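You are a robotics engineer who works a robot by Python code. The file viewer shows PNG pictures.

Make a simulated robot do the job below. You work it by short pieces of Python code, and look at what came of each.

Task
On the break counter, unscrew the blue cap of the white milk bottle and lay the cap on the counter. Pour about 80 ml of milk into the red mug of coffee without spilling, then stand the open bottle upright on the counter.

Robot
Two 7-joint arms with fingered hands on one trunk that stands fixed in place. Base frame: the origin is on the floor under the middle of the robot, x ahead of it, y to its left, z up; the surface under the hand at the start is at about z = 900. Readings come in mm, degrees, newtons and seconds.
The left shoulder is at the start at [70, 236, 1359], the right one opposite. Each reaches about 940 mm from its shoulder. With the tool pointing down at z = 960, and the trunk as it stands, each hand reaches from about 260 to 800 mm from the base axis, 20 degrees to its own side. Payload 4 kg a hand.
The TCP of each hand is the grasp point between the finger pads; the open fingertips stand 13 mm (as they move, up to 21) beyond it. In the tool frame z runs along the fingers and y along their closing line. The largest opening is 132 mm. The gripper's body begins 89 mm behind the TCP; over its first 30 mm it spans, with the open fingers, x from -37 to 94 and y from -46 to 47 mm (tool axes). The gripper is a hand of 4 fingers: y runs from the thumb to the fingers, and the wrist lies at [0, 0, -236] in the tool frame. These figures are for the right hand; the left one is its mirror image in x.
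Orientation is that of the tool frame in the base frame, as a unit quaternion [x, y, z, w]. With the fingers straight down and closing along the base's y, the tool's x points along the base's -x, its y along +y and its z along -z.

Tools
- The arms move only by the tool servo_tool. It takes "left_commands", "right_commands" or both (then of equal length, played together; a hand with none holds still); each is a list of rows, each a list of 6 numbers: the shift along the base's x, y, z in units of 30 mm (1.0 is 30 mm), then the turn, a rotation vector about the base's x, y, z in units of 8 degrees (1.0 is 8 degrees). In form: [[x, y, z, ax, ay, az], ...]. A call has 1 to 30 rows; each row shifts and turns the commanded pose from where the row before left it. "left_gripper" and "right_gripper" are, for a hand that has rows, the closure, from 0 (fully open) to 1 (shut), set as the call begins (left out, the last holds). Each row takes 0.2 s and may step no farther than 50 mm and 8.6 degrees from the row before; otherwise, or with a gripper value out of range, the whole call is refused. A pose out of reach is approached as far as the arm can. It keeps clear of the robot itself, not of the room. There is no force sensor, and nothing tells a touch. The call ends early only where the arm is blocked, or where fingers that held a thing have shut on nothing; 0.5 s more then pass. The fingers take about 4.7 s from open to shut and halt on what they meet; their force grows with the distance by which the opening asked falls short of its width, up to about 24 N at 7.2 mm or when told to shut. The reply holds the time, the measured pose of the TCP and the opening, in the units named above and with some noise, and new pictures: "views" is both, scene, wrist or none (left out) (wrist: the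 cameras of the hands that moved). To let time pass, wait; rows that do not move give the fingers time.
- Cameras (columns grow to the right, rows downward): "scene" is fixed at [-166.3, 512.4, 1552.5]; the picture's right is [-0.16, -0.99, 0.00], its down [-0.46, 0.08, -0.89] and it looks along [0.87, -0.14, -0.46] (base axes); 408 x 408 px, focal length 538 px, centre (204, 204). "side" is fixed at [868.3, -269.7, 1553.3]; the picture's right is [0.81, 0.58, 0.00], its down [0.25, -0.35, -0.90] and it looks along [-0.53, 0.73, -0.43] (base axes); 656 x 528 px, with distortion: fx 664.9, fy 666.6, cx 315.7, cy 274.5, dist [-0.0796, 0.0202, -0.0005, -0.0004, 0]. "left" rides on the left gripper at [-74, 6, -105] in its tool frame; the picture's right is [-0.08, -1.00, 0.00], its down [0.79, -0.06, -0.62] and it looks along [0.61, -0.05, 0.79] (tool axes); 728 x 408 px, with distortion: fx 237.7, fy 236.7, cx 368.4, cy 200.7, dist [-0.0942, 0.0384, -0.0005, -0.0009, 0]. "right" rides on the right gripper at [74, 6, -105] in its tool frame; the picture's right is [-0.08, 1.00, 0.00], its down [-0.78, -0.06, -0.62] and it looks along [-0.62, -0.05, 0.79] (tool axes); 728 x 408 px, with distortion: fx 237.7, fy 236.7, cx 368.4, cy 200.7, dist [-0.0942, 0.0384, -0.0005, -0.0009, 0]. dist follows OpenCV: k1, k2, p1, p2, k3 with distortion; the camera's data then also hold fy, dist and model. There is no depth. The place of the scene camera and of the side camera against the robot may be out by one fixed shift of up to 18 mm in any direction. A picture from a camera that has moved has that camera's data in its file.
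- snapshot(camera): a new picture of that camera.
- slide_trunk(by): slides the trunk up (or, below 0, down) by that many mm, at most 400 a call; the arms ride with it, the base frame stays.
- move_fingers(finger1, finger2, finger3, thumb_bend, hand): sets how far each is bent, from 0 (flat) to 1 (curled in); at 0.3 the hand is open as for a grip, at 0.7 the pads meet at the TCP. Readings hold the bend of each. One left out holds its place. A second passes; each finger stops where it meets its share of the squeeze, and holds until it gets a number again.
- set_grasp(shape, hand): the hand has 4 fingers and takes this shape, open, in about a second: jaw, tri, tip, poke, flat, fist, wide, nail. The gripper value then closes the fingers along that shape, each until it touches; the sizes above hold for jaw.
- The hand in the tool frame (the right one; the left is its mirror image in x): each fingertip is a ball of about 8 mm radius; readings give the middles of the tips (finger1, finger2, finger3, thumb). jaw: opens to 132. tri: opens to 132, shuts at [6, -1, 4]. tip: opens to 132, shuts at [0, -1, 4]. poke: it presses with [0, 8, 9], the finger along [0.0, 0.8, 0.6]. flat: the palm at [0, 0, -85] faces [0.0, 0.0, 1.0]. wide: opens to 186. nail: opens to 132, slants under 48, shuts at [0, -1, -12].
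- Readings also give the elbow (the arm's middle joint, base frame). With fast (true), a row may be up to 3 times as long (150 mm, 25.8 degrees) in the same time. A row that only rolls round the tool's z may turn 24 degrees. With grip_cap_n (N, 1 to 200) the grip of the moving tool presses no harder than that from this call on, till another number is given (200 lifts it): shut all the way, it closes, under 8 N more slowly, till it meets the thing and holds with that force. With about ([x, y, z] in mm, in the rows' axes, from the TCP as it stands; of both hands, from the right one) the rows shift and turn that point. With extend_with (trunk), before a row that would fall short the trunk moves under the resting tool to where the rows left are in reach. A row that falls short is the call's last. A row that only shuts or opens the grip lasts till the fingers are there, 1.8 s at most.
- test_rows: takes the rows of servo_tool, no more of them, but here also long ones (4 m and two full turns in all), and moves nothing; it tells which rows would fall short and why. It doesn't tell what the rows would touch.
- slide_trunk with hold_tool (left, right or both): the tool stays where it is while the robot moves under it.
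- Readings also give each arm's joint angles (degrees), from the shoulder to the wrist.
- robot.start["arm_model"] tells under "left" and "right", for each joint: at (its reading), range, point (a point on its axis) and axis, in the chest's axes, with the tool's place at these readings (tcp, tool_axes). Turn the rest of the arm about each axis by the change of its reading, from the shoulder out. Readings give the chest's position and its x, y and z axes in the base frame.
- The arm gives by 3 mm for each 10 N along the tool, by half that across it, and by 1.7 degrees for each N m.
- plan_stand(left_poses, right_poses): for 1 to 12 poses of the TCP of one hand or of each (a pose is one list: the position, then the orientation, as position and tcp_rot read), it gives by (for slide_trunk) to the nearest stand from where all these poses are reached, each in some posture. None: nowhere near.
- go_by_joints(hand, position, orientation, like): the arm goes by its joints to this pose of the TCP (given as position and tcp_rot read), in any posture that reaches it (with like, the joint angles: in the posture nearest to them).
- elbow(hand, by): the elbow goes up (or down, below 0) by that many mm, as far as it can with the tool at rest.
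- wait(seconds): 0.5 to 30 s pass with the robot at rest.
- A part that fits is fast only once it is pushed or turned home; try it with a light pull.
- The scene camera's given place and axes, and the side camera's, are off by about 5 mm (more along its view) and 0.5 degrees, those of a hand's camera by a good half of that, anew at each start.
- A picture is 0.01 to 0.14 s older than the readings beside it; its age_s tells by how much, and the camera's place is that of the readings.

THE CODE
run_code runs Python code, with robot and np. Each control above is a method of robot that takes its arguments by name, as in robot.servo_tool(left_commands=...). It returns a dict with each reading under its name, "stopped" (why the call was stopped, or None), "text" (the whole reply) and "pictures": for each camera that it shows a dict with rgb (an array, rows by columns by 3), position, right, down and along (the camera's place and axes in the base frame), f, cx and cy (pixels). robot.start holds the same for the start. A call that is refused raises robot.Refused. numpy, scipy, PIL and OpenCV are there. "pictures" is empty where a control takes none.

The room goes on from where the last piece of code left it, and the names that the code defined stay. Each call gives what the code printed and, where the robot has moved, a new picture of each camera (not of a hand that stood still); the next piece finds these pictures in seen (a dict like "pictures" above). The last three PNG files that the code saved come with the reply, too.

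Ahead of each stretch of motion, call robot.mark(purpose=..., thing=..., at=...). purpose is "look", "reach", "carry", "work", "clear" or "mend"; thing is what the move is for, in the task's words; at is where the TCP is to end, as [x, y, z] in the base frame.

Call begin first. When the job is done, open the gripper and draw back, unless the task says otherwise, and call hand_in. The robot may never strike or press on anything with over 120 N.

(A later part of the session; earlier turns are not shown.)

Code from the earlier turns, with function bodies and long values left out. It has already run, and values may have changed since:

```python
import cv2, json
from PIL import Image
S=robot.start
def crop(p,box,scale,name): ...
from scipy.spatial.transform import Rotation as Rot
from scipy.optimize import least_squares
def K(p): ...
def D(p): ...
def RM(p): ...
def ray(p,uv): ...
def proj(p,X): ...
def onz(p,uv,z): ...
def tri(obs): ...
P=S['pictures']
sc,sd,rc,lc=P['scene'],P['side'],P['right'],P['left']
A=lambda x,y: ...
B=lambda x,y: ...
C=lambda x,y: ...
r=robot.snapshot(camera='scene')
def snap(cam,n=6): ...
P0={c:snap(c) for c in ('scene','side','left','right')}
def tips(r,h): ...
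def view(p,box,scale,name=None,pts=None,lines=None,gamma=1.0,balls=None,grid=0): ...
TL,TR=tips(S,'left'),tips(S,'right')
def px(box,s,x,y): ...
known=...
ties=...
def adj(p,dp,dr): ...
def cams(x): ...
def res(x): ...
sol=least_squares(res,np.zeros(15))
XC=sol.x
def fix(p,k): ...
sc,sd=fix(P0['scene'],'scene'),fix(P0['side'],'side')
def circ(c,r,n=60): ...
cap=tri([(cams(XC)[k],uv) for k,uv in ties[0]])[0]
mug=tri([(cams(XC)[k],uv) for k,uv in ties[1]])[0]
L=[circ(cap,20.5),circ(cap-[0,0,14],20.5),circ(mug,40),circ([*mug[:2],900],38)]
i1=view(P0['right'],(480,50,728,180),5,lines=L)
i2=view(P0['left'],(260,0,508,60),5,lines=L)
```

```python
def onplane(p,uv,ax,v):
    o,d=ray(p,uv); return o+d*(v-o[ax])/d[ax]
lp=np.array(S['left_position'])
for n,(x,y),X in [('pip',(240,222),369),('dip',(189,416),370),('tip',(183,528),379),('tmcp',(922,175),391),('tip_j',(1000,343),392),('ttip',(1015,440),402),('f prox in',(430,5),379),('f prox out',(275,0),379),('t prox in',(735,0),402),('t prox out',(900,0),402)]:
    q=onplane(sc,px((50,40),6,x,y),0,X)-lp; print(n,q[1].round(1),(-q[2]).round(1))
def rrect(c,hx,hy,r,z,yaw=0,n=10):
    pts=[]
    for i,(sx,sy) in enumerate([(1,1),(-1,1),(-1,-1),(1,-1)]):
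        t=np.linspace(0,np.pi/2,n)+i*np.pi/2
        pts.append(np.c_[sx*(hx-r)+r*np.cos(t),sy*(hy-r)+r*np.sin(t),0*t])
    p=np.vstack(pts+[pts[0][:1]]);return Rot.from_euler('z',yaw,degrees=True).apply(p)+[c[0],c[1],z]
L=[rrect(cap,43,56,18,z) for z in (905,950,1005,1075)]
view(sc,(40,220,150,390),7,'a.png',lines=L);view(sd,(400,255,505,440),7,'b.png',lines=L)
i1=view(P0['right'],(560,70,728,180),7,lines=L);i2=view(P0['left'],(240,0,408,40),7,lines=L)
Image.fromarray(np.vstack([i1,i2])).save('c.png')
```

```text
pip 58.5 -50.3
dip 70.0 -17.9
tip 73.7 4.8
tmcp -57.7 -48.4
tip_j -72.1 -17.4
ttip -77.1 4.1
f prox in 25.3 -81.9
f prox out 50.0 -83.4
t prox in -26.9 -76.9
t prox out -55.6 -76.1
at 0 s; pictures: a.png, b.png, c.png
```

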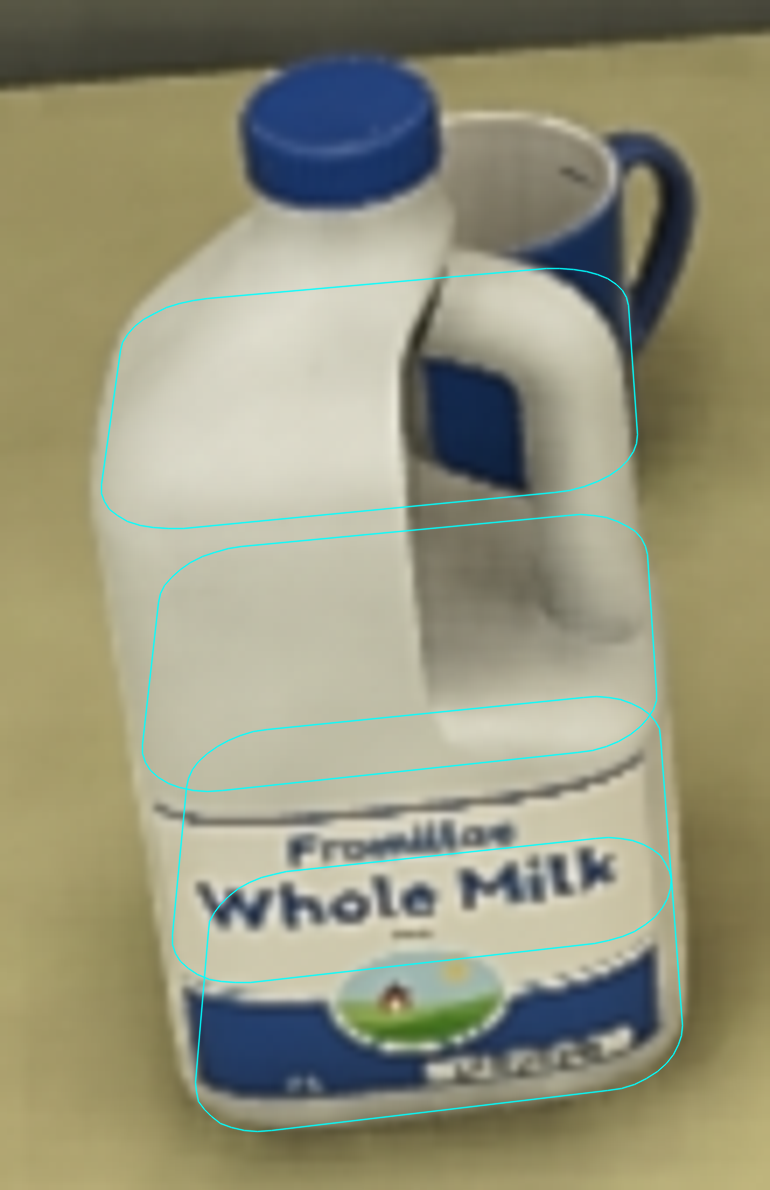

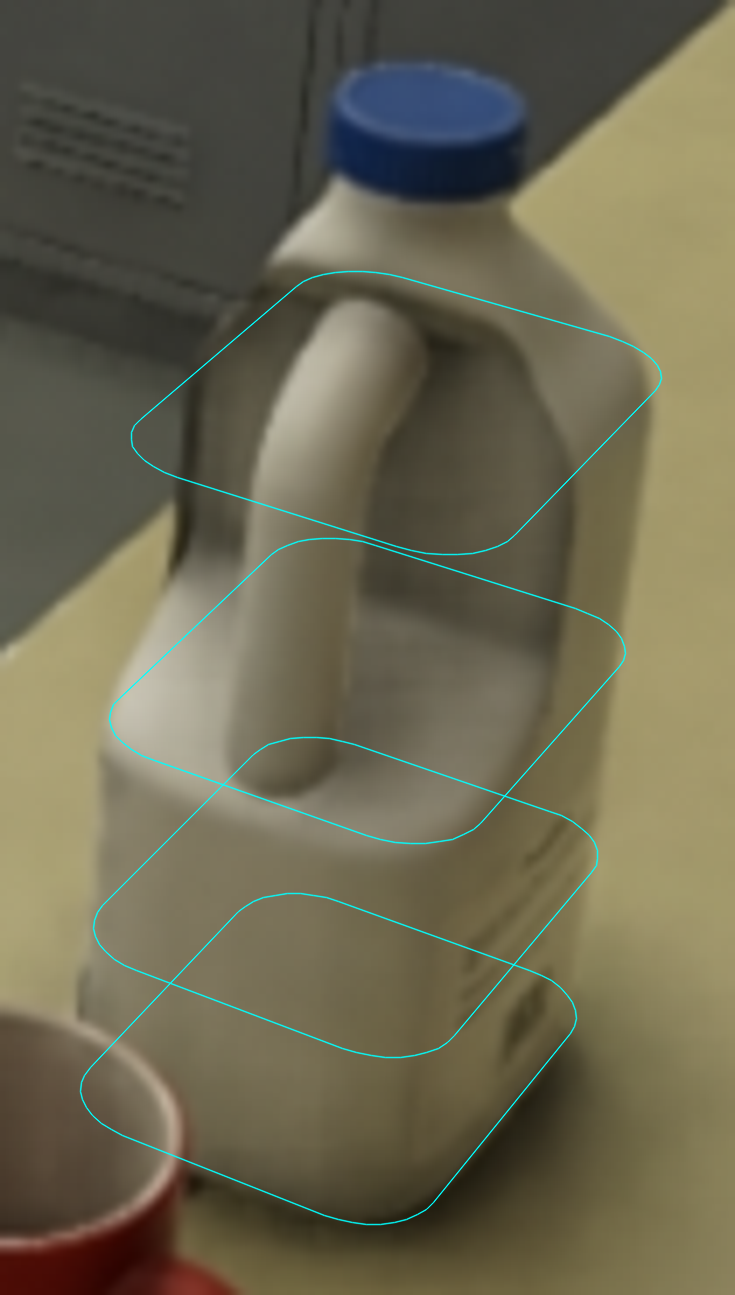

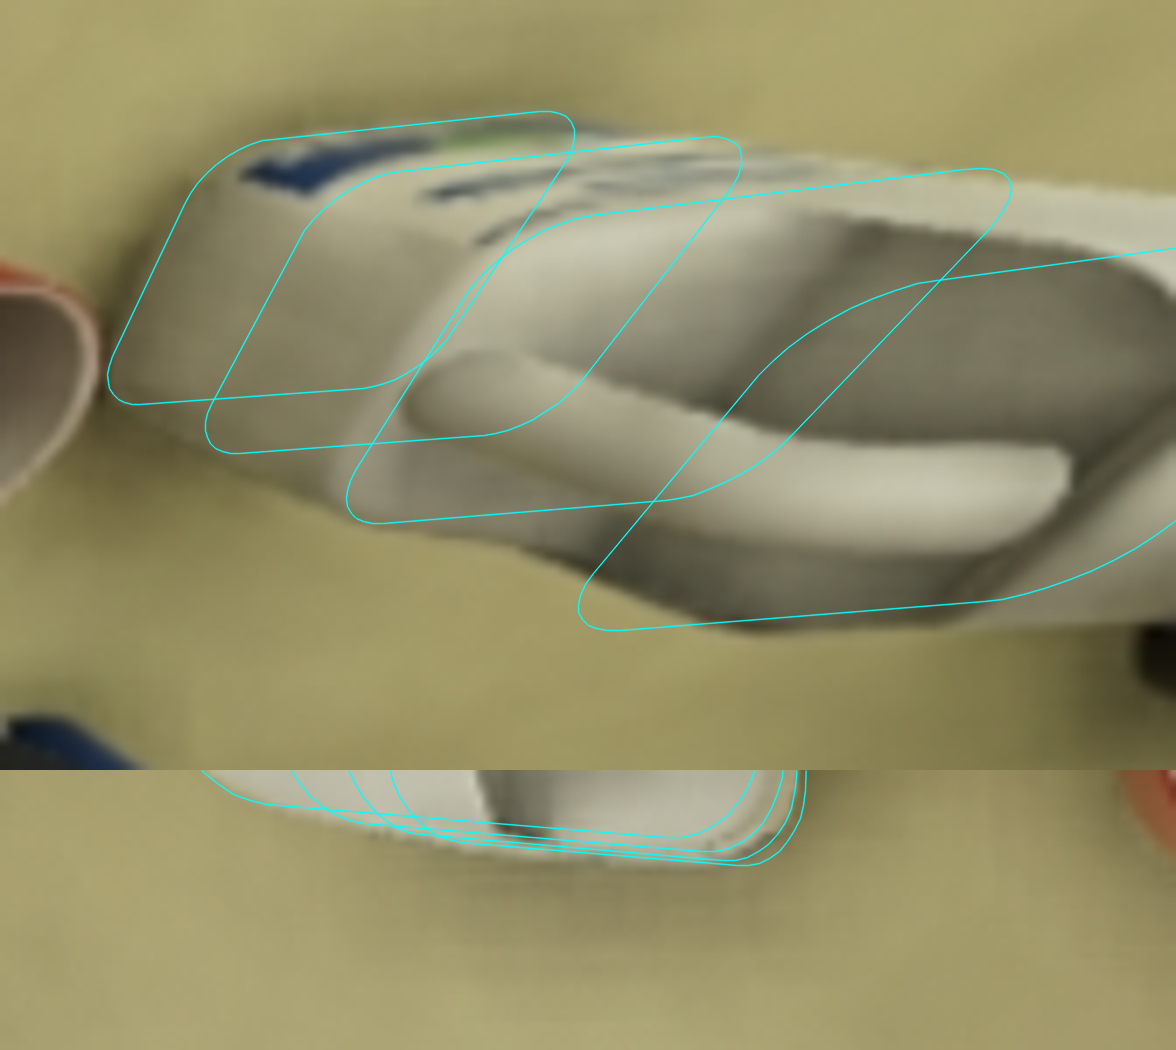

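```python
a_=lambda x,y:px((40,220),7,x,y); b_=lambda x,y:px((400,255),7,x,y); c_=lambda x,y:px((560,70),7,x,y); d_=lambda x,y:px((240,0),7,x,y-770)
rc,lc=P0['right'],P0['left']
print('handle base',tri([(sc,a_(587,605)),(sd,b_(283,765)),(rc,c_(470,393))]))
print('handle mid',tri([(sc,a_(574,400)),(sd,b_(318,470))]))
print('cut edge near',tri([(sc,a_(425,690)),(sd,b_(180,560))]))
sil=[(sc,a_(97,520)),(sc,a_(135,760)),(sc,a_(172,1010)),(sc,a_(668,740)),(sc,a_(686,980)),
(sd,b_(100,780)),(sd,b_(87,950)),(sd,b_(650,450)),(sd,b_(620,660)),(sd,b_(583,920)),
(rc,c_(150,425)),(rc,c_(320,493)),(rc,c_(700,140)),(rc,c_(1000,178))]
def sup(x,n=200):
    cx,cy,hx,hy,yaw,e=x;t=np.linspace(0,2*np.pi,n)
    p=np.c_[hx*np.sign(np.cos(t))*abs(np.cos(t))**(2/e),hy*np.sign(np.sin(t))*abs(np.sin(t))**(2/e),0*t]
    return Rot.from_euler('z',yaw,degrees=True).apply(p)+[cx,cy,0]
def rs(x):
    pts=sup(x,800)[:,:2];r=[]
    for p,uv in sil:
        o,d=ray(p,uv);n=np.array([-d[1],d[0]]);n/=np.linalg.norm(n)
        if n@(np.array(x[:2])-o[:2])>0:n=-n
        r.append(((pts-o[:2])@n).max()/(2 if p is rc else 1))
    return np.r_[r,(x[0]-cap[0])/1.5,(x[1]-cap[1])/1.5,(x[5]-4.5)/2]
s=least_squares(rs,[530,579,43,57,0,4.5]);print(s.x,s.fun);BX=s.x
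L=[sup(BX)+[0,0,z] for z in (905,998,1075)]
view(sc,(40,220,150,390),6,'a.png',lines=L);view(sd,(400,255,505,440),6,'b.png',lines=L)
print('microwave', onz(sc,(374,306),900),onz(sc,(312,213),900), tri([(sc,(389,177)),(rc,(405,213))]), tri([(sd,(279,467)),(rc,(405,213))]))
print('stain',onz(sc,(290,354),900),'sponge',onz(sc,(251,262),900),'kettle',onz(sd,(594,320),900),'green',onz(rc,(674,216),900))
```

```text
handle base (array([ 531.1 ,  535.79, 1008.74]), [np.float64(1.7), np.float64(2.7), np.float64(1.1)])
handle mid (array([ 526.93,  538.15, 1073.63]), [np.float64(3.9), np.float64(3.9)])
cut edge near (array([ 485.76,  570.95, 1026.08]), [np.float64(1.1), np.float64(1.1)])
[529.36 578.83  42.6   58.01  -0.4    6.19] [ 0.1   0.08 -0.51  0.26  0.23 -0.32 -0.29 -0.32  0.19  0.7  -1.53  0.5   0.42  0.58 -0.31  0.03  0.84]
microwave [595.59  64.58 900.  ] [972.55  56.53 900.  ] (array([ 588.41,   79.81, 1172.23]), [np.float64(5.9), np.float64(5.9)]) (array([ 587.11,   77.49, 1166.57]), [np.float64(0.6), np.float64(0.6)])
stain [496.21 263.15 900.  ] sponge [780.63 262.16 900.  ] kettle [ 651.73 1015.83  900.  ] green [907.57 993.37 900.  ]
at 0 s; pictures: a.png, b.png
```

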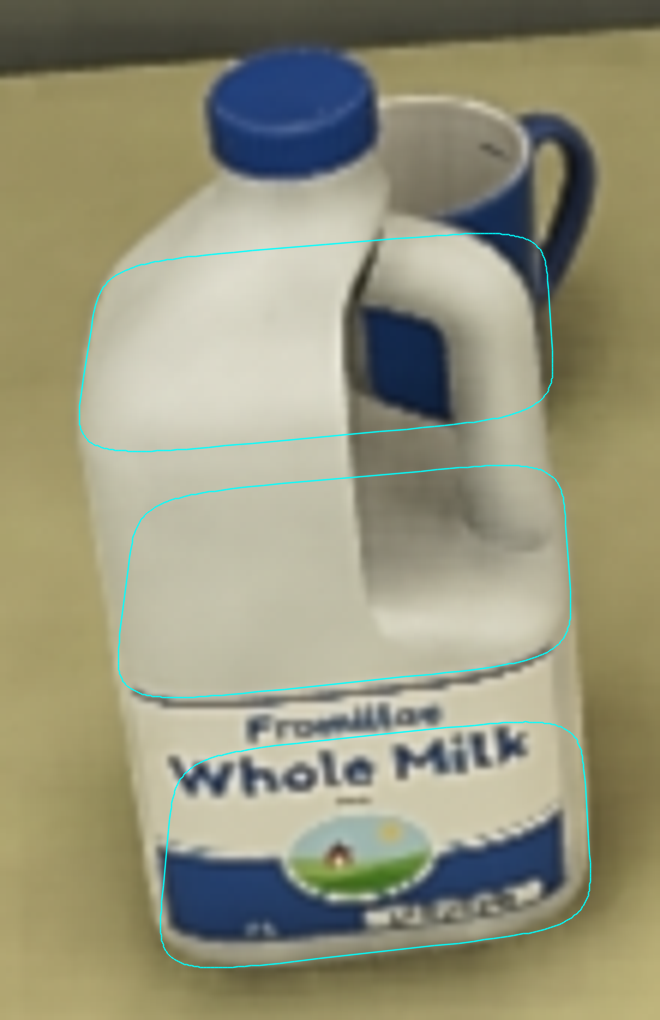

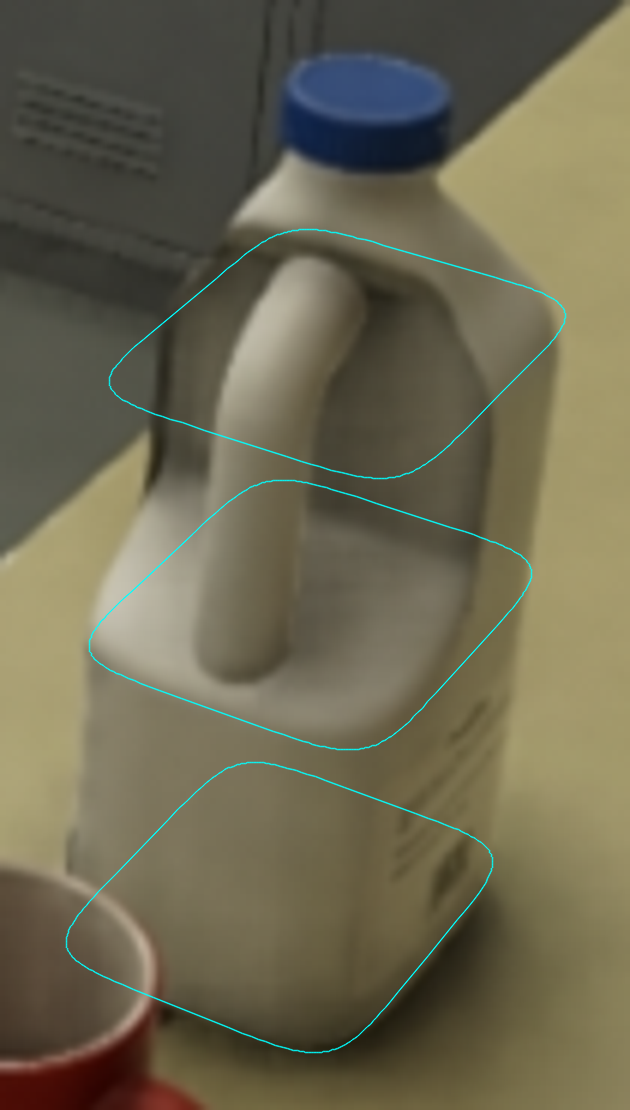

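```python
AM=S['arm_model']
def fk(h,q,chest):
    m=AM[h];R=np.eye(3);t=np.zeros(3);pts=[]
    for i in range(7):
        p=np.array(m['point'][i]);a=np.array(m['axis'][i]);a=a/np.linalg.norm(a)
        pts.append(R@p+t+chest)
        Ri=Rot.from_rotvec(a*np.radians(q[i]-m['at'][i])).as_matrix()
        t=t+R@(p-Ri@p);R=R@Ri
    return R@np.array(m['tcp'])+t+chest,Rot.from_matrix(R@np.array(m['tool_axes']).T),np.array(pts)
def ik(h,pos,R,q0,chest,w=.02):
    rg=np.array(AM[h]['range']);q0=np.clip(q0,rg[:,0]+.01,rg[:,1]-.01)
    def f(q):
        p,Rq,_=fk(h,q,chest);return np.r_[p-pos,np.degrees((Rq*R.inv()).as_rotvec())*4,w*(q-q0)]
    s=least_squares(f,q0,bounds=(rg[:,0],rg[:,1]));return s.x,np.linalg.norm(s.fun[:6])
def frame(z,y):
    z=np.array(z,float);z/=np.linalg.norm(z);y=np.array(y,float);y-=z*(y@z);y/=np.linalg.norm(y)
    return Rot.from_matrix(np.c_[np.cross(y,z),y,z])
Rz=lambda a:Rot.from_euler('z',a,degrees=True);Rx=lambda a:Rot.from_euler('x',a,degrees=True);Ry=lambda a:Rot.from_euler('y',a,degrees=True)
DOWN=Rot.from_quat([0,1,0,0])
RH=Rz(-15)*Rx(-18)*frame([0,1,0],[1,0,0]); HND=np.array([530,536,1047.]); pH=HND-RH.apply([0,0,5])
RG=frame([1,0,0],[0,1,0]); pG=np.array([514,579,972.])
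pose=lambda p,R:[*map(float,p),*map(float,R.as_quat())]
print(robot.plan_stand(left_poses=[pose([530,579,1151],DOWN),pose([500,735,919],DOWN),pose(pG,RG),pose([516,585,1035],Rx(90)*RG)],right_poses=[pose(pH,RH)]*4)['text'])
def path_rows(p0,R0,wps):
    rows=[]
    for p,R in wps:
        rows.append([*((np.array(p)-p0)/30),*(np.degrees((R*R0.inv()).as_rotvec())/8)]);p0,R0=np.array(p),R
    return [[float(v) for v in r] for r in rows]
def interp(p0,R0,p1,R1,n):
    rv=(R1*R0.inv()).as_rotvec();return [(np.array(p0)+(np.array(p1)-p0)*t,Rot.from_rotvec(rv*t)*R0) for t in np.arange(1,n+1)/n]
def follow(h,q,wps,chest):
    e=0
    for p,R in wps:
        q,err=ik(h,p,R,q,chest);e=max(e,err)
    return q,round(e,1),fk(h,q,chest)[2][3]
for dz in (0,-100,-170,-250):
    ch=np.array(S['chest position'])+[0,0,dz];print(dz)
    print(' R',follow('right',S['right_joint angles'],interp(np.array(S['right_position'])+[0,0,dz],DOWN,pH,RH,10),ch))
    o=follow('left',S['left_joint angles'],interp(np.array(S['left_position'])+[0,0,dz],DOWN,[530,579,1151],DOWN,6),ch);print(' Lcap',o)
    o=follow('left',o[0],interp([530,579,1151],DOWN,[500,735,919],DOWN,6),ch);print(' Llay',o)
    o=follow('left',o[0],interp([500,735,919],DOWN,pG-[60,0,0],RG,10),ch);print(' Lpre',o)
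    o=follow('left',o[0],interp(pG-[60,0,0],RG,pG,RG,3),ch);print(' Lgr',o)
    o=follow('left',o[0],interp(pG,RG,[516,585,1035],Rx(95)*RG,8),ch);print(' Lpour',o)
```

```text
by: None
0
 R (array([ 59.11, -23.  , -90.06,  49.65,  -6.07,  -4.64, 150.62]), np.float64(55.6), array([ 334.55,  -70.19, 1202.42]))
 Lcap (array([119.91,  11.92, 116.69,  71.94,  67.28,  37.97, -84.52]), np.float64(0.0), array([ 366.28,  335.1 , 1515.23]))
 Llay (array([ 83.18,  45.64, 147.  ,  25.09,  53.79,  41.77, -88.42]), np.float64(11.0), array([ 296.17,  496.46, 1307.32]))
 Lpre (array([ 170.  ,  108.01,  117.77,   70.37,   75.78,   13.9 , -172.  ]), np.float64(57.3), array([  61.77,  558.02, 1225.87]))
 Lgr (array([ 170.  ,  108.13,  128.66,   71.96,   62.96,   17.  , -172.  ]), np.float64(52.5), array([  67.09,  558.74, 1227.4 ]))
 Lpour (array([ 170.  ,  106.09,  147.  ,   35.01,   84.  ,   69.17, -172.  ]), np.float64(292.4), array([  76.89,  565.24, 1244.63]))
-100
 R (array([ 71.13, -23.  , -89.77,  54.96, -10.21,  -7.31, 162.74]), np.float64(41.9), array([ 361.5 ,  -70.25, 1161.04]))
 Lcap (array([130.36,  14.44, 117.61,  64.96,  73.1 ,  51.24, -77.26]), np.float64(0.0), array([ 330.01,  349.4 , 1463.01]))
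 Llay (array([100.5 ,  45.67, 142.4 ,  32.81,  54.28,  52.41, -92.68]), np.float64(0.0), array([ 299.83,  497.92, 1278.13]))
 Lpre (array([ 126.37,   79.11,  147.  ,   93.87,   84.  ,   -5.06, -172.  ]), np.float64(32.0), array([ 125.07,  580.42, 1268.15]))
 Lgr (array([ 135.41,   76.75,  147.  ,   96.41,   72.71,   -7.94, -172.  ]), np.float64(32.9), array([ 133.03,  578.1 , 1286.77]))
 Lpour (array([  85.83,    6.2 ,  123.11,  108.53,   -0.05, -115.  , -127.78]), np.float64(93.1), array([ 410.6 ,  299.74, 1219.  ]))
-170
 R (array([ 80.51, -23.  , -89.27,  57.37, -13.32,  -7.51, 172.  ]), np.float64(37.7), array([ 373.7 ,  -70.31, 1140.12]))
 Lcap (array([138.82,  20.17, 126.51,  56.1 ,  74.76,  67.24, -69.47]), np.float64(0.0), array([ 292.47,  379.28, 1417.24]))
 Llay (array([110.49,  44.49, 136.47,  35.2 ,  58.75,  56.99, -90.17]), np.float64(0.0), array([ 295.85,  494.87, 1250.96]))
 Lpre (array([ 154.35,   69.98,  119.99,  104.62,   84.  ,   -6.46, -172.  ]), np.float64(27.1), array([ 124.51,  571.69, 1267.74]))
 Lgr (array([ 134.24,   66.04,  141.11,  100.96,   84.  ,  -16.77, -172.  ]), np.float64(22.5), array([ 175.18,  561.44, 1258.88]))
 Lpour (array([  89.2 ,    1.46,  114.03,  115.  ,   -0.04, -115.  , -118.93]), np.float64(102.3), array([ 416.49,  273.56, 1173.36]))
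-250
 R (array([ 85.56, -23.  , -80.94,  58.38, -20.25,  -8.37, 172.  ]), np.float64(39.0), array([ 377.36,  -70.7 , 1091.55]))
 Lcap (array([147.71,  27.67, 145.76,  47.87,  61.38,  91.65, -71.53]), np.float64(0.0), array([ 251.32,  412.77, 1349.85]))
 Llay (array([120.47,  45.05, 137.21,  33.77,  59.74,  68.22, -88.98]), np.float64(0.0), array([ 280.06,  496.87, 1207.7 ]))
 Lpre (array([ 166.61,   58.45,  109.5 ,  115.  ,   84.  ,   -8.19, -172.  ]), np.float64(13.4), array([ 116.18,  547.42, 1260.18]))
 Lgr (array([ 154.03,   58.2 ,  125.78,  110.84,   82.19,  -17.16, -172.  ]), np.float64(9.1), array([ 156.93,  544.58, 1247.49]))
 Lpour (array([  90.41,   -2.58,  102.21,  119.48,   -0.04, -115.  , -107.1 ]), np.float64(102.8), array([ 418.57,  251.07, 1106.78]))
at 0 s; pictures: scene, side
```

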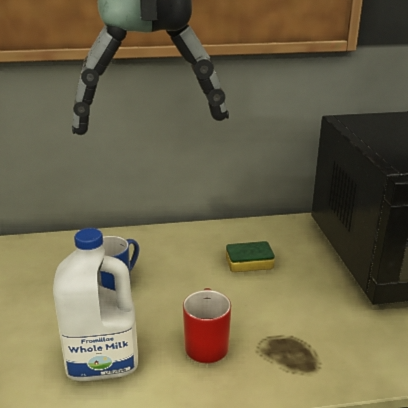

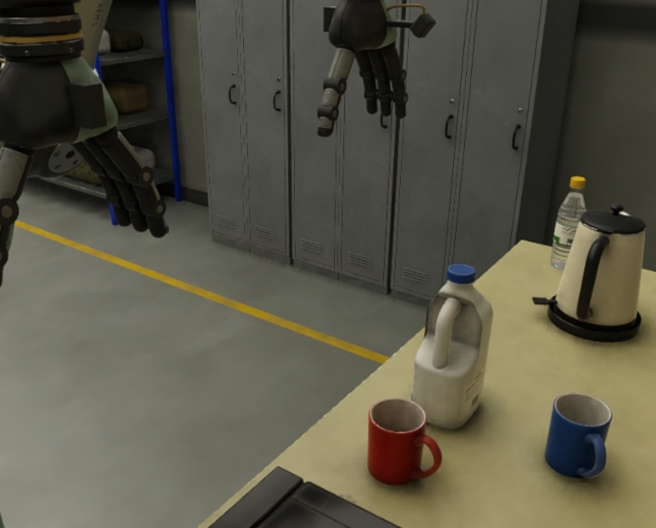

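```python
import time
def rod(a,th):
    Kx=np.array([[0,-a[2],a[1]],[a[2],0,-a[0]],[-a[1],a[0],0]]);return np.eye(3)+np.sin(th)*Kx+(1-np.cos(th))*Kx@Kx
MM={h:dict(p=np.array(AM[h]['point']),a=np.array(AM[h]['axis'])/np.linalg.norm(AM[h]['axis'],axis=1)[:,None],at=np.array(AM[h]['at']),tcp=np.array(AM[h]['tcp']),T=Rot.from_matrix(np.array(AM[h]['tool_axes']).T).as_matrix(),rg=np.array(AM[h]['range'])) for h in AM}
def fkj(h,q,chest):
    m=MM[h];R=np.eye(3);t=np.zeros(3);pts=[];ax=[]
    for i in range(7):
        p=m['p'][i];pts.append(R@p+t+chest);ax.append(R@m['a'][i])
        Ri=rod(m['a'][i],np.radians(q[i]-m['at'][i]));t=t+R@(p-Ri@p);R=R@Ri
    return R@m['tcp']+t+chest,R@m['T'],np.array(pts),np.array(ax)
def ik(h,pos,R,q0,chest,it=40,cen=0.):
    rg=MM[h]['rg'];q=np.clip(np.array(q0,float),rg[:,0],rg[:,1]);Rt=R.as_matrix();mid=rg.mean(1);hw=(rg[:,1]-rg[:,0])/2
    for k in range(it):
        p,Rq,pts,ax=fkj(h,q,chest);e=np.r_[pos-p,cv2.Rodrigues(Rt@Rq.T)[0].ravel()*230]
        if np.linalg.norm(e)<.05 and (cen==0 or k>6):break
        J=np.vstack([np.cross(ax,p-pts).T,ax.T*230])*np.pi/180
        for _ in range(3):
            Ji=J.T@np.linalg.inv(J@J.T+.05*np.eye(6));dq=Ji@e
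            if cen and k<5:dq+=(np.eye(7)-Ji@J)@(-cen*((q-mid)/hw)**5)
            bad=((q<=rg[:,0])&(dq<0))|((q>=rg[:,1])&(dq>0))
            if not bad.any():break
            J[:,bad]=0
        dq*=min(1,20/max(abs(dq).max(),1e-9));q=np.clip(q+dq,rg[:,0],rg[:,1])
    return q,np.linalg.norm(e)
rng=np.random.default_rng(0)
def allik(h,p,R,dz,n=25):
    ch=np.array(S['chest position'])+[0,0,dz];rg=MM[h]['rg'];o=[]
    for i in range(n):
        q,e=ik(h,np.array(p,float),R,rng.uniform(rg[:,0],rg[:,1]),ch);o.append((e,q,fkj(h,q,ch)[2][3]))
    g=sorted([x for x in o if x[0]<1],key=lambda x:x[2][2])
    return g if g else [min(o,key=lambda x:x[0])]
t=time.time()
for yaw in (0,10,20,30):
  for pit in (10,20):
    R=Rz(-yaw)*Rx(-pit)*frame([0,1,0],[1,0,0]);print(yaw,pit,allik('right',HND-R.apply([0,0,8]),R,-150,8)[0])
for dz in (0,-150):
  for n,p,R in [('grasp',pG,RG),('pron',[516,585,1035],Rx(95)*RG),('sup',[516,220,1035],Rx(-95)*RG),('mid',[440,200,1000],RG)]:
    print(dz,n)
    g=allik('left',p,R,dz)
    for x in g[::max(1,len(g)//4)]:print('   ',round(x[0],1),x[1].round(),x[2].round())
print(time.time()-t)
```

```text
0 10 (np.float64(46.60346286576033), array([  86.32,  -23.  , -109.43,   51.5 ,    7.89,   11.77, -172.  ]), array([ 377.17,  -71.96, 1180.22]))
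0 20 (np.float64(51.60077390519496), array([  90.5 ,  -23.  , -106.73,   53.12,   -2.24,   11.89, -172.  ]), array([ 378.29,  -71.57, 1204.09]))
10 10 (np.float64(34.77945466074181), array([ 78.13, -23.  , -96.85,  50.86,  -1.95,   4.93, 172.  ]), array([ 370.63,  -70.49, 1143.47]))
10 20 (np.float64(39.39912725219567), array([ 81.08, -23.  , -91.43,  54.94, -14.01,  -1.27, 172.  ]), array([ 374.  ,  -70.32, 1161.98]))
20 10 (np.float64(38.209823449420426), array([  85.72,  -23.  , -105.98,   60.66,    3.04,  -12.44, -172.  ]), array([ 376.76,  -71.43, 1178.87]))
20 20 (np.float64(39.19781720006554), array([ 78.38, -23.  , -89.13,  59.32, -13.93, -13.9 , 172.  ]), array([ 371.67,  -70.3 , 1148.93]))
30 10 (np.float64(39.57833343474948), array([ 63.36, -23.  , -81.5 ,  61.97,  -2.76, -24.44, 152.  ]), array([ 347.66,  -70.53, 1076.56]))
30 20 (np.float64(46.93217548208155), array([ 75.68, -23.  , -87.96,  63.47, -12.3 , -25.7 , 172.  ]), array([ 368.66,  -70.3 , 1135.46]))
0 grasp
    0.0 [ -1.  11.  63.  78. -64.   6.  90.] [  79.  328. 1024.]
    0.0 [ -9.  15.  52.  82. -50.  14.  99.] [  37.  351. 1032.]
    0.0 [-30.  56.  -7.  84.  34.  21. 153.] [  -2.  523. 1175.]
    0.0 [-26.  63. -21.  82.  46.  17. 161.] [  24.  541. 1197.]
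    0.0 [ -5.  72. -57.  79.  63.   7. 172.] [  75.  558. 1226.]
    0.0 [  71.   15.  140.   86.    2. -111.  -50.] [ 374.  348. 1230.]
0 pron
    0.0 [  3.   9.  69.  88. -70.  -3.   3.] [ 102.  322. 1023.]
    0.0 [ 16.   6.  84.  84. -84. -15.  -4.] [ 167.  306. 1032.]
    0.0 [  69.    8.  121.   94.   33. -115. -157.] [ 384.  311. 1226.]
    0.0 [-14.  82. -48.  90.  62.   2.  78.] [  73.  577. 1286.]
0 sup
    0.0 [ -29.   12.  -13.  124.   17.   -4. -172.] [ -68.  301. 1047.]
    0.0 [ -29.   12.  -13.  124.   17.   -4. -172.] [ -68.  301. 1047.]
    0.0 [ -29.   12.  -13.  124.   17.   -4. -172.] [ -68.  302. 1047.]
    0.0 [ -20.   32.  -33.  123.   42.   -7. -164.] [ -10.  404. 1065.]
    0.0 [ 166.  142.  137.  122.   51.  -10. -161.] [  24.  435. 1077.]
    0.0 [ 170.  139.  131.  122.   56.  -11. -160.] [  43.  448. 1084.]
    0.0 [  -7.   43.  -54.  122.   60.  -12. -158.] [  59.  457. 1090.]
0 mid
    0.0 [-40.  14. -19. 124.  24.   8.  91.] [-124.  311. 1080.]
    0.0 [-19.  39. -54. 122.  63.   0. 102.] [  -3.  436. 1084.]
    0.0 [  2.  45. -82. 120.  82.  -6. 106.] [  85.  462. 1094.]
    0.0 [-42. -23.  11. 124. -24.   8.  77.] [-124.  107. 1100.]
-150 grasp
    0.0 [  3.  11.  68. 102. -70.  -7. 113.] [100. 334. 876.]
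    0.0 [-22.  26.  48. 107. -35.   6. 128.] [-24. 411. 923.]
    0.0 [ 142.  140. -142.  108.   -9.   10.  141.] [-66. 476. 997.]
    0.0 [  99.  106. -146.  106.   44.    4.  166.] [  -1.  575. 1172.]
    0.0 [  63.   98. -120.  104.   56.   -1.  172.] [  43.  584. 1207.]
    0.0 [  60.   98. -117.  104.   57.   -1.  172.] [  45.  584. 1208.]
-150 pron
    0.0 [  3.  17.  67. 108. -70. -10.  29.] [103. 366. 888.]
    0.0 [-48.  49.  45. 113.  -4.   7.  56.] [ -72.  512. 1050.]
    0.0 [-65.  59.  45. 113.  14.   6.  65.] [ -65.  546. 1123.]
    0.0 [  68.  107. -112.  111.   42.    1.   77.] [  -5.  576. 1227.]
    0.0 [146.  63. 132. 106.  83. -17.  92.] [ 164.  556. 1312.]
-150 sup
    0.2 [  76.   54. -101.  144.  -84. -113.    5.] [ 292.  498. 1149.]
-150 mid
    16.7 [  4.  48. -79. 144.  84. -11.  84.] [ 97. 474. 956.]
1.7497050762176514
at 0 s; pictures: none, as the robot has not moved
```

```python
CH=np.array(S['chest position'])
for dz in (0,90):
  for z in (1175,1270):
    for x in (430,480,520):
      o=[]
      for y in (120,160,200,240,280):
        q,e,el=follow('right',S['right_joint angles'],interp(np.array(S['right_position'])+[0,0,dz],DOWN,[x,y,z],DOWN,6),CH+[0,0,dz]);o.append((y,float(e),int(q[1]),int(q[4]),int(q[6])))
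      print(dz,z,x,o)
for dz in (0,95):
  for yaw in (15,0,-20,-40):
    for th in (80,100):
      R=Rz(yaw)*Rx(-th)*RG;p=np.array([532,402,1035])+Rz(yaw).apply([-15,-180,0])
      g=[x for x in allik('left',p,R,dz,20) if x[1][6]>0 and x[1][0]<60]
      print(dz,yaw,th,[ (round(x[0]),x[1].round()) for x in sorted(g,key=lambda x:x[1][6])[:1]])
# joint path to the pre-grasp
for pre in ([430,579,985],[400,579,1000]):
  for q0 in ([-15,20,45,90,-40,14,105],[-5,12,65,90,-60,5,95]):
    q,e=ik('left',np.array(pre,float),RG,q0,CH);print(pre,q.round(),e)
    for t in np.linspace(0,1,9):
        p,R,pts,_=fkj('left',np.array(S['left_joint angles'])*(1-t)+q*t,CH);print('    ',p.round(),R[:,2],pts[3].round())
```

```text
0 1175 430 [(120, 0.0, -7, -70, 99), (160, 0.0, -14, -70, 98), (200, 0.0, -21, -70, 97), (240, 18.3, -23, -74, 95), (280, 54.0, -23, -81, 90)]
0 1175 480 [(120, 0.0, -9, -70, 91), (160, 0.0, -17, -70, 89), (200, 5.6, -23, -79, 83), (240, 27.1, -23, -73, 88), (280, 62.1, -23, -80, 84)]
0 1175 520 [(120, 0.0, -13, -70, 83), (160, 0.0, -21, -70, 82), (200, 15.7, -23, -72, 82), (240, 46.8, -23, -81, 77), (280, 64.8, -23, -73, 84)]
0 1270 430 [(120, 0.0, -7, -77, 92), (160, 0.0, -14, -76, 91), (200, 0.1, -23, -69, 93), (240, 20.1, -23, -49, 108), (280, 48.4, -23, -59, 103)]
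0 1270 480 [(120, 0.0, -11, -77, 83), (160, 0.0, -19, -77, 81), (200, 10.6, -23, -46, 103), (240, 34.6, -23, -54, 99), (280, 59.0, -23, -52, 103)]
0 1270 520 [(120, 0.0, -16, -77, 74), (160, 1.8, -23, -40, 101), (200, 23.7, -23, -50, 96), (240, 46.2, -23, -31, 112), (280, 70.6, -23, -49, 101)]
90 1175 430 [(120, 0.0, -8, -65, 102), (160, 0.0, -15, -65, 101), (200, 0.0, -22, -65, 100), (240, 18.7, -23, -84, 89), (280, 42.8, -23, -84, 88)]
90 1175 480 [(120, 0.0, -10, -65, 93), (160, 0.0, -17, -65, 93), (200, 3.6, -23, -84, 80), (240, 26.1, -23, -84, 80), (280, 49.6, -23, -84, 79)]
90 1175 520 [(120, 0.0, -13, -65, 87), (160, 0.0, -20, -65, 86), (200, 13.2, -23, -81, 74), (240, 35.0, -23, -84, 73), (280, 58.1, -23, -84, 72)]
90 1270 430 [(120, 0.0, -7, -71, 99), (160, 0.0, -14, -71, 98), (200, 0.0, -21, -71, 96), (240, 18.4, -23, -74, 95), (280, 53.1, -23, -80, 91)]
90 1270 480 [(120, 0.0, -9, -71, 90), (160, 0.0, -17, -71, 89), (200, 5.8, -23, -78, 83), (240, 27.2, -23, -72, 88), (280, 62.2, -23, -80, 84)]
90 1270 520 [(120, 0.0, -13, -71, 83), (160, 0.0, -21, -71, 81), (200, 16.0, -23, -71, 82), (240, 47.1, -23, -80, 77), (280, 66.2, -23, -73, 84)]
0 15 80 [(0, array([-22., -23.,   1., 116.,   5.,  -1., 149.]))]
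0 15 100 [(0, array([-22., -17.,  -4., 116.,  12.,  -1., 172.]))]
0 0 80 []
0 0 100 []
0 -20 80 []
0 -20 100 []
0 -40 80 []
0 -40 100 []
95 15 80 [(0, array([-19., -23.,   8., 100.,  -0.,  13., 151.]))]
95 15 100 [(0, array([-19., -23.,   8., 100.,  -1.,  13., 171.]))]
95 0 80 [(0, array([-24., -23.,  21., 106., -29.,   8., 154.]))]
95 0 100 []
95 -20 80 [(0, array([-20., -18.,  44., 105., -67.,   6., 160.]))]
95 -20 100 []
95 -40 80 [(0, array([-26.,  11.,  34.,  97., -70.,  25., 169.]))]
95 -40 100 []
[430, 579, 985] [-25.  15.  52.  92. -44.  23. 108.] 0.0028372512161891914
     [ 397.  487. 1372.] [ 0.  0. -1.] [ 270.  216. 1645.]
     [ 364.  587. 1277.] [-0.3   0.2  -0.93] [ 359.  234. 1556.]
     [ 292.  682. 1237.] [-0.61  0.41 -0.68] [ 409.  252. 1440.]
     [ 234.  758. 1263.] [-0.77  0.59 -0.24] [ 414.  270. 1315.]
     [ 234.  801. 1324.] [-0.67  0.69  0.28] [ 374.  287. 1196.]
     [ 306.  803. 1360.] [-0.27  0.68  0.68] [ 294.  304. 1101.]
     [ 410.  761. 1316.] [0.3  0.55 0.78] [ 186.  320. 1042.]
     [ 475.  683. 1176.] [0.8  0.31 0.51] [  65.  336. 1026.]
     [430. 579. 985.] [ 1.  0. -0.] [ -52.  351. 1054.]
[430, 579, 985] [-12.   8.  68.  88. -66.  12.  97.] 0.001279853269438135
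     [ 397.  487. 1372.] [ 0.  0. -1.] [ 270.  216. 1645.]
     [ 383.  589. 1281.] [-0.25  0.23 -0.94] [ 353.  229. 1563.]
     [ 332.  689. 1237.] [-0.52  0.48 -0.71] [ 405.  242. 1458.]
     [ 287.  771. 1249.] [-0.65  0.7  -0.3 ] [ 418.  255. 1342.]
     [ 289.  818. 1293.] [-0.55  0.81  0.19] [ 392.  267. 1228.]
     [ 349.  819. 1316.] [-0.17  0.8   0.58] [ 329.  280. 1130.]
     [ 433.  774. 1272.] [0.35 0.64 0.68] [ 238.  292. 1059.]
     [ 480.  689. 1149.] [0.82 0.36 0.45] [ 128.  304. 1023.]
     [430. 579. 985.] [ 1.  0. -0.] [  14.  316. 1025.]
[400, 579, 1000] [-29.  14.  55.  96. -45.  24. 110.] 0.0055522933549826325
     [ 397.  487. 1372.] [ 0.  0. -1.] [ 270.  216. 1645.]
     [ 362.  584. 1271.] [-0.31  0.19 -0.93] [ 360.  233. 1553.]
     [ 286.  676. 1227.] [-0.63  0.4  -0.67] [ 411.  250. 1434.]
     [ 221.  750. 1251.] [-0.79  0.57 -0.22] [ 413.  267. 1305.]
     [ 215.  792. 1313.] [-0.68  0.67  0.3 ] [ 368.  283. 1185.]
     [ 280.  795. 1352.] [-0.28  0.66  0.7 ] [ 282.  298. 1090.]
     [ 381.  756. 1313.] [0.3  0.53 0.79] [ 169.  314. 1034.]
     [ 444.  680. 1181.] [0.8  0.3  0.52] [  44.  328. 1025.]
     [ 400.  579. 1000.] [ 1.  0. -0.] [ -75.  343. 1061.]
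[400, 579, 1000] [-15.   7.  71.  92. -69.  13. 100.] 0.003894411004520136
     [ 397.  487. 1372.] [ 0.  0. -1.] [ 270.  216. 1645.]
     [ 381.  586. 1276.] [-0.26  0.23 -0.94] [ 355.  228. 1561.]
     [ 325.  684. 1228.] [-0.54  0.47 -0.7 ] [ 406.  240. 1454.]
     [ 273.  764. 1238.] [-0.68  0.68 -0.28] [ 418.  252. 1335.]
     [ 268.  810. 1284.] [-0.57  0.79  0.21] [ 388.  264. 1220.]
     [ 322.  812. 1311.] [-0.19  0.78  0.6 ] [ 321.  276. 1121.]
     [ 403.  768. 1273.] [0.34 0.62 0.7 ] [ 226.  287. 1052.]
     [ 448.  686. 1157.] [0.81 0.35 0.46] [ 112.  298. 1019.]
     [ 400.  579. 1000.] [ 1.  0. -0.] [  -4.  309. 1027.]
at 0 s; pictures: none, as the robot has not moved
```

```python
pL0=np.array(S['left_position']);RL0=Rot.from_quat(S['left_tcp_rot']);pR0=np.array(S['right_position']);RR0=Rot.from_quat(S['right_tcp_rot'])
PRE=np.array([430,579,982.])
r=robot.test_rows(left_commands=path_rows(pL0,RL0,interp(pL0,RL0,PRE,RG,14)));print(r['text']);print(r.keys())
from scipy.optimize import minimize
qs=np.array(S['left_joint angles']);qe,_=ik('left',PRE,RG,[-25,18,45,92,-40,20,108],CH);print(qe)
def qpath(x,n):
    t=np.linspace(0,1,n+1)[:,None];return qs*(1-t)+qe*t+np.sin(np.pi*t)*x[:7]+np.sin(2*np.pi*t)*x[7:14]+np.sin(3*np.pi*t)*x[14:]
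def resid(x,n=20):
    Q=qpath(x,n);F=[fkj('left',q,CH) for q in Q];Pp=np.array([f[0] for f in F])
    dr=np.array([cv2.Rodrigues(F[i+1][1]@F[i][1].T)[0].ravel() for i in range(n)])
    rg=MM['left']['rg'];mg=8*np.sin(np.linspace(0,np.pi,n+1))[:,None]**.5
    return np.r_[np.diff(Pp,axis=0).ravel(),dr.ravel()*150,np.diff(Q,axis=0).ravel()*1.5,(np.maximum(0,Q-rg[:,1]+mg)+np.maximum(0,rg[:,0]+mg-Q)).ravel()*5,np.maximum(0,Pp[:,0]-432)*2]
s=least_squares(resid,np.zeros(21));Q=qpath(s.x,30)
W=[]
for q in Q:
    p,R,pts,_=fkj('left',q,CH);W.append((p,Rot.from_matrix(R)))
for q,(p,R) in list(zip(Q,W))[::3]:print(q.round(),p.round(),R.apply([0,0,1]),fkj('left',q,CH)[2][3].round())
rows=path_rows(pL0,RL0,W[1:]);a=np.array(rows);print(np.linalg.norm(a[:,:3],axis=1).sum()*30,np.linalg.norm(a[:,3:],axis=1).sum()*8)
print(robot.test_rows(left_commands=rows)['text'])
```

```text
left hand would fall short: row 11, 12, 13, 14 (row 11: joint 5, 7 at its end (1 is at the shoulder); short by 26.0 mm and 6.0 degrees; another posture of the arm reaches the last pose; with extend_with the robot looks for a place from which the rows are in reach)
left fingertips at the last pose, as now bent (base frame): [[432.0, 652.0, 1005.0], [432.0, 652.0, 982.0], [432.0, 652.0, 959.0], [432.0, 502.0, 982.0]]
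dict_keys(['stopped', 'text', 'left hand would fall short', 'left fingertips at the last pose, as now bent (base frame)', 'pictures'])
[-27.21  16.51  49.17  92.07 -40.29  24.27 109.95]
[146.  -8. 100.  96.  84.  55. -86.] [ 397.  487. 1372.] [ 0.  0. -1.] [ 270.  216. 1645.]
[129. -13.  89. 100.  80.  40. -82.] [ 420.  524. 1322.] [-0.01  0.19 -0.98] [ 338.  185. 1578.]
[109. -17.  76. 104.  78.  23. -74.] [ 429.  569. 1276.] [-0.02  0.42 -0.91] [ 391.  166. 1478.]
[ 84. -17.  60. 110.  78.   3. -61.] [ 429.  611. 1237.] [-0.01  0.65 -0.76] [ 410.  160. 1343.]
[ 58. -16.  47. 117.  74. -15. -39.] [ 433.  635. 1199.] [ 0.06  0.83 -0.56] [ 369.  161. 1196.]
[ 32. -16.  39. 122.  61. -27. -11.] [ 431.  640. 1152.] [ 0.2   0.91 -0.37] [ 270.  161. 1084.]
[ 10. -16.  40. 124.  38. -31.  22.] [ 420.  641. 1106.] [ 0.36  0.9  -0.24] [ 156.  161. 1030.]
[ -5. -14.  46. 122.  10. -26.  53.] [ 418.  634. 1065.] [ 0.57  0.81 -0.14] [  63.  172. 1017.]
[-15.  -9.  51. 116. -15. -12.  79.] [ 428.  612. 1023.] [ 0.79  0.6  -0.09] [  -1.  206. 1020.]
[-22.   2.  52. 105. -31.   5.  97.] [435. 588. 994.] [ 0.95  0.3  -0.04] [ -41.  272. 1031.]
[-27.  17.  49.  92. -40.  24. 110.] [430. 579. 982.] [ 1.  0. -0.] [ -60.  358. 1060.]
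471.4306400612902 172.9362850080958
every row is in reach
left fingertips at the last pose, as now bent (base frame): [[433.0, 651.0, 1005.0], [433.0, 651.0, 982.0], [433.0, 651.0, 959.0], [432.0, 501.0, 982.0]]
at 0 s; pictures: scene, side
```

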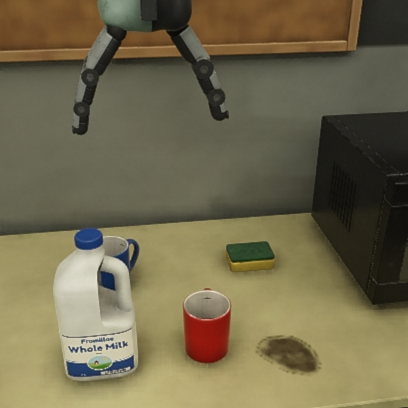

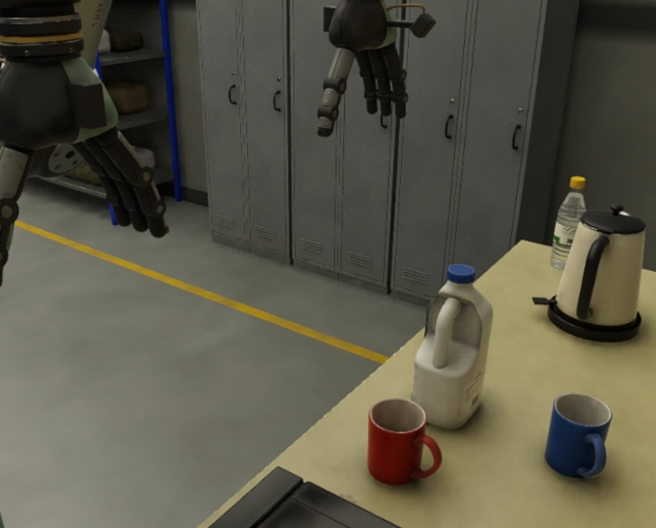

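```python
HP=np.array([[-32,83,13],[32,83,13],[0,-86,13],[-10,-80,0],[10,-80,0],[-34,70,-50],[34,70,-50],[0,-70,-48],[-100,6,-95],[-110,6,-135],[-90,30,-110],[-90,-20,-110],[40,46,-110],[40,-46,-110],[-40,46,-110],[-40,-46,-110]],float)
PRE=np.array([425,579.5,981.]);qe,_=ik('left',PRE,RG,[-25,18,45,92,-40,20,108],CH)
def resid(x,n=20):
    Q=qpath(x,n);F=[fkj('left',q,CH) for q in Q];Pp=np.array([f[0] for f in F])
    dr=np.array([cv2.Rodrigues(F[i+1][1]@F[i][1].T)[0].ravel() for i in range(n)])
    rg=MM['left']['rg'];mg=10*abs(np.sin(np.linspace(0,np.pi,n+1)))[:,None]**.5
    H=np.vstack([f[0]+HP@f[1].T for f in F]);pen=np.maximum(0,np.minimum(H[:,0]-450,1200-H[:,2]))
    E=np.array([f[2][3] for f in F]);pe=np.maximum(0,214-E[:,1])
    return np.r_[np.diff(Pp,axis=0).ravel(),dr.ravel()*150,np.diff(Q,axis=0).ravel()*1.2,(np.maximum(0,Q-rg[:,1]+mg)+np.maximum(0,rg[:,0]+mg-Q)).ravel()*5,pen*2,pe]
s=least_squares(resid,s.x);Q=qpath(s.x,30)
W=[]
off=pL0-fkj('left',qs,CH)[0]
for i,q in enumerate(Q):
    p,R,pts,_=fkj('left',q,CH);W.append((p+off*(1-i/30),Rot.from_matrix(R)))
for q,(p,R) in list(zip(Q,W))[::2]:H=p+R.apply(HP);print(q.round(),p.round(),R.apply([0,0,1]),fkj('left',q,CH)[2][3].round(),H[H[:,0].argmax()].round(),H[:,2].min().round())
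rows=path_rows(pL0,RL0,W[1:]);a=np.array(rows);print(np.linalg.norm(a[:,:3],axis=1).sum()*30,np.linalg.norm(a[:,3:],axis=1)*8)
print(robot.test_rows(left_commands=rows)['text'])
# whole left-hand plan, coarse
UNS=np.array([425,155,1005.])
W2=W[2::2]+[(np.array([514,579.5,981.]),RG),(np.array([510,579.5,1000.]),RG),(np.array([410,520,1010.]),Rz(-5)*RG),(np.array([405,380,1010.]),Rz(-15)*RG),(UNS,Rz(-25)*RG),(np.array([405,380,1010.]),Rz(-15)*RG),(np.array([430,520,1010.]),RG),(np.array([516,560,1010.]),Rx(55)*RG),(np.array([516,585,1070.]),Rx(105)*RG)]
print(robot.test_rows(left_commands=path_rows(pL0,RL0,W2))['text'])
```

```text
[146.  -8. 100.  96.  84.  55. -86.] [ 402.  489. 1369.] [ 0.  0. -1.] [ 270.  216. 1645.] [ 511.  495. 1505.] 1356.0
[138.  -9.  95.  97.  79.  46. -87.] [ 415.  522. 1337.] [ 0.01  0.09 -1.  ] [ 306.  214. 1616.] [ 522.  527. 1474.] 1317.0
[128.  -9.  89.  99.  76.  37. -88.] [ 421.  561. 1304.] [ 0.01  0.2  -0.98] [ 343.  212. 1575.] [ 526.  559. 1443.] 1275.0
[116.  -9.  82. 102.  75.  25. -87.] [ 419.  600. 1271.] [ 0.    0.34 -0.94] [ 381.  211. 1515.] [ 523.  588. 1410.] 1231.0
[100.  -9.  72. 105.  76.  10. -82.] [ 412.  638. 1240.] [-0.01  0.49 -0.87] [ 411.  210. 1431.] [ 514.  609. 1378.] 1189.0
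[ 82.  -9.  63. 109.  77.  -5. -73.] [ 407.  668. 1215.] [ 0.    0.66 -0.75] [ 416.  210. 1325.] [ 505.  616. 1349.] 1153.0
[ 62.  -9.  54. 114.  74. -21. -59.] [ 407.  685. 1190.] [ 0.06  0.8  -0.6 ] [ 385.  208. 1212.] [ 494.  606. 1319.] 1123.0
[ 41.  -8.  47. 119.  67. -33. -39.] [ 407.  688. 1162.] [ 0.16  0.87 -0.46] [ 316.  208. 1114.] [ 476.  586. 1284.] 1093.0
[ 22.  -8.  44. 123.  54. -42. -14.] [ 399.  684. 1130.] [ 0.28  0.89 -0.37] [ 224.  208. 1048.] [ 452.  576. 1210.] 1064.0
[  6.  -8.  44. 126.  36. -45.  13.] [ 388.  677. 1103.] [ 0.38  0.87 -0.32] [ 131.  212. 1017.] [ 438.  646. 1040.] 1040.0
[ -7.  -6.  46. 126.  16. -43.  40.] [ 383.  669. 1080.] [ 0.5   0.82 -0.28] [  52.  221. 1012.] [ 435.  633. 1021.] 1021.0
[-16.  -4.  50. 124.  -4. -36.  64.] [ 391.  654. 1053.] [ 0.64  0.72 -0.26] [  -5.  236. 1019.] [ 442.  608. 1000.] 999.0
[-22.  -1.  52. 119. -20. -24.  83.] [ 405.  630. 1021.] [ 0.79  0.55 -0.25] [ -41.  258. 1030.] [451. 569. 979.] 976.0
[-25.   4.  53. 112. -31.  -9.  97.] [418. 604. 995.] [ 0.91  0.35 -0.22] [ -59.  287. 1040.] [454. 530. 967.] 962.0
[-27.  10.  52. 102. -37.   7. 105.] [426. 586. 982.] [ 0.98  0.16 -0.13] [ -65.  321. 1050.] [451. 503. 969.] 951.0
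[-28.  16.  49.  92. -40.  25. 110.] [425. 579. 981.] [ 1.  0. -0.] [ -63.  357. 1061.] [438. 493. 981.] 941.0
532.0151573390104 [4.   3.88 4.01 4.2  4.46 4.8  5.2  5.63 6.03 6.29 6.36 6.18 5.78 5.21 4.58 4.   3.58 3.41 3.59 4.1  4.87 5.77 6.64 7.32 7.72 7.82 7.67 7.36 7.   6.73]
every row is in reach
left fingertips at the last pose, as now bent (base frame): [[427.0, 652.0, 1004.0], [427.0, 652.0, 981.0], [427.0, 652.0, 958.0], [427.0, 502.0, 981.0]]
every row is in reach
left fingertips at the last pose, as now bent (base frame): [[519.0, 542.0, 1136.0], [519.0, 564.0, 1142.0], [519.0, 586.0, 1148.0], [518.0, 603.0, 997.0]]
at 0 s; pictures: scene, side
```

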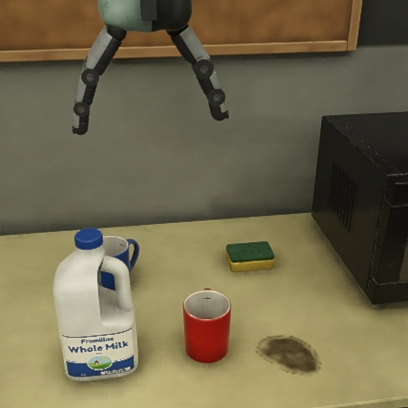

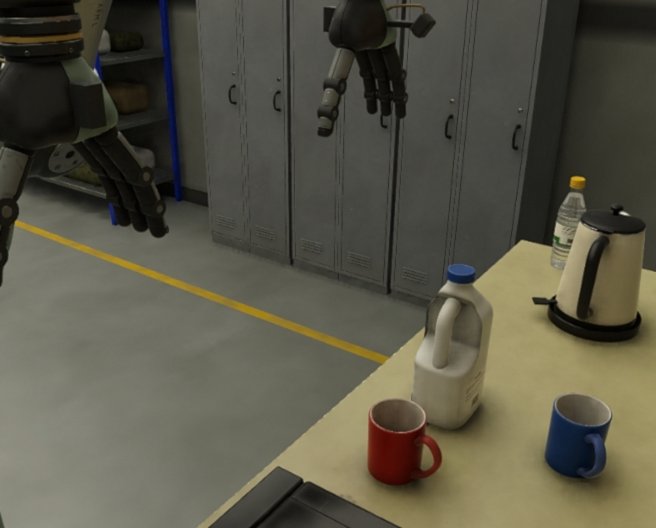

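```python
cmd={'left':(pL0.copy(),RL0),'right':(pR0.copy(),RR0)};last=S
def rep(r,hs=('left','right')):
    print('t',r['time_s'],'stopped',r['stopped'],'chest',r['chest position'])
    for h in hs:
        p=np.array(r[h+'_position']);R=Rot.from_quat(r[h+'_tcp_rot'])
        print(h,p,'dp',p-cmd[h][0],'dr',np.degrees((R*cmd[h][1].inv()).as_rotvec()),'w',r[h+'_width'],'bend',r[h+'_bend']);print('   q',r[h+'_joint angles'],'elbow',r[h+'_elbow'],'tips',r[h+'_fingertips'])
def go(left=None,right=None,quiet=False,**kw):
    global last
    for h,w in(('left',left),('right',right)):
        if w is not None:kw[h+'_commands']=path_rows(*cmd[h],w)
    r=robot.servo_tool(**kw)
    for h,w in(('left',left),('right',right)):
        if w is not None:cmd[h]=(np.array(w[-1][0],float),w[-1][1])
    last=r
    extra=[k for k in r if k not in S]
    if extra:print({k:r[k] for k in extra})
    if not quiet or r['stopped']:rep(r,[h for h,w in(('left',left),('right',right)) if w is not None])
    return r
robot.mark(purpose='reach',thing='white milk bottle',at=[514,579.5,981])
r=go(left=W[1:])
```

```text
{"left joints allow a turn about the tool's z of": [330.0, -80.0]}
t 7.8 stopped None chest [3.3, 2.2, 1358.3]
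left [422.3 577.2 982. ] dp [-2.7  -2.29  0.99] dr [-0.   -0.   -0.16] w 131.8 bend [0.3, 0.3, 0.3, 0.3]
   q [0.9, 5.2, 84.5, 84.0, -84.6, -0.1, 89.2] elbow [78.6, 298.2, 1013.7] tips [[-23.0, 74.0, 5.2], [0.5, 74.7, 5.0], [22.6, 73.4, 4.7], [0.0, -76.4, 4.1]]
at 8 s; pictures: scene, left, side
```

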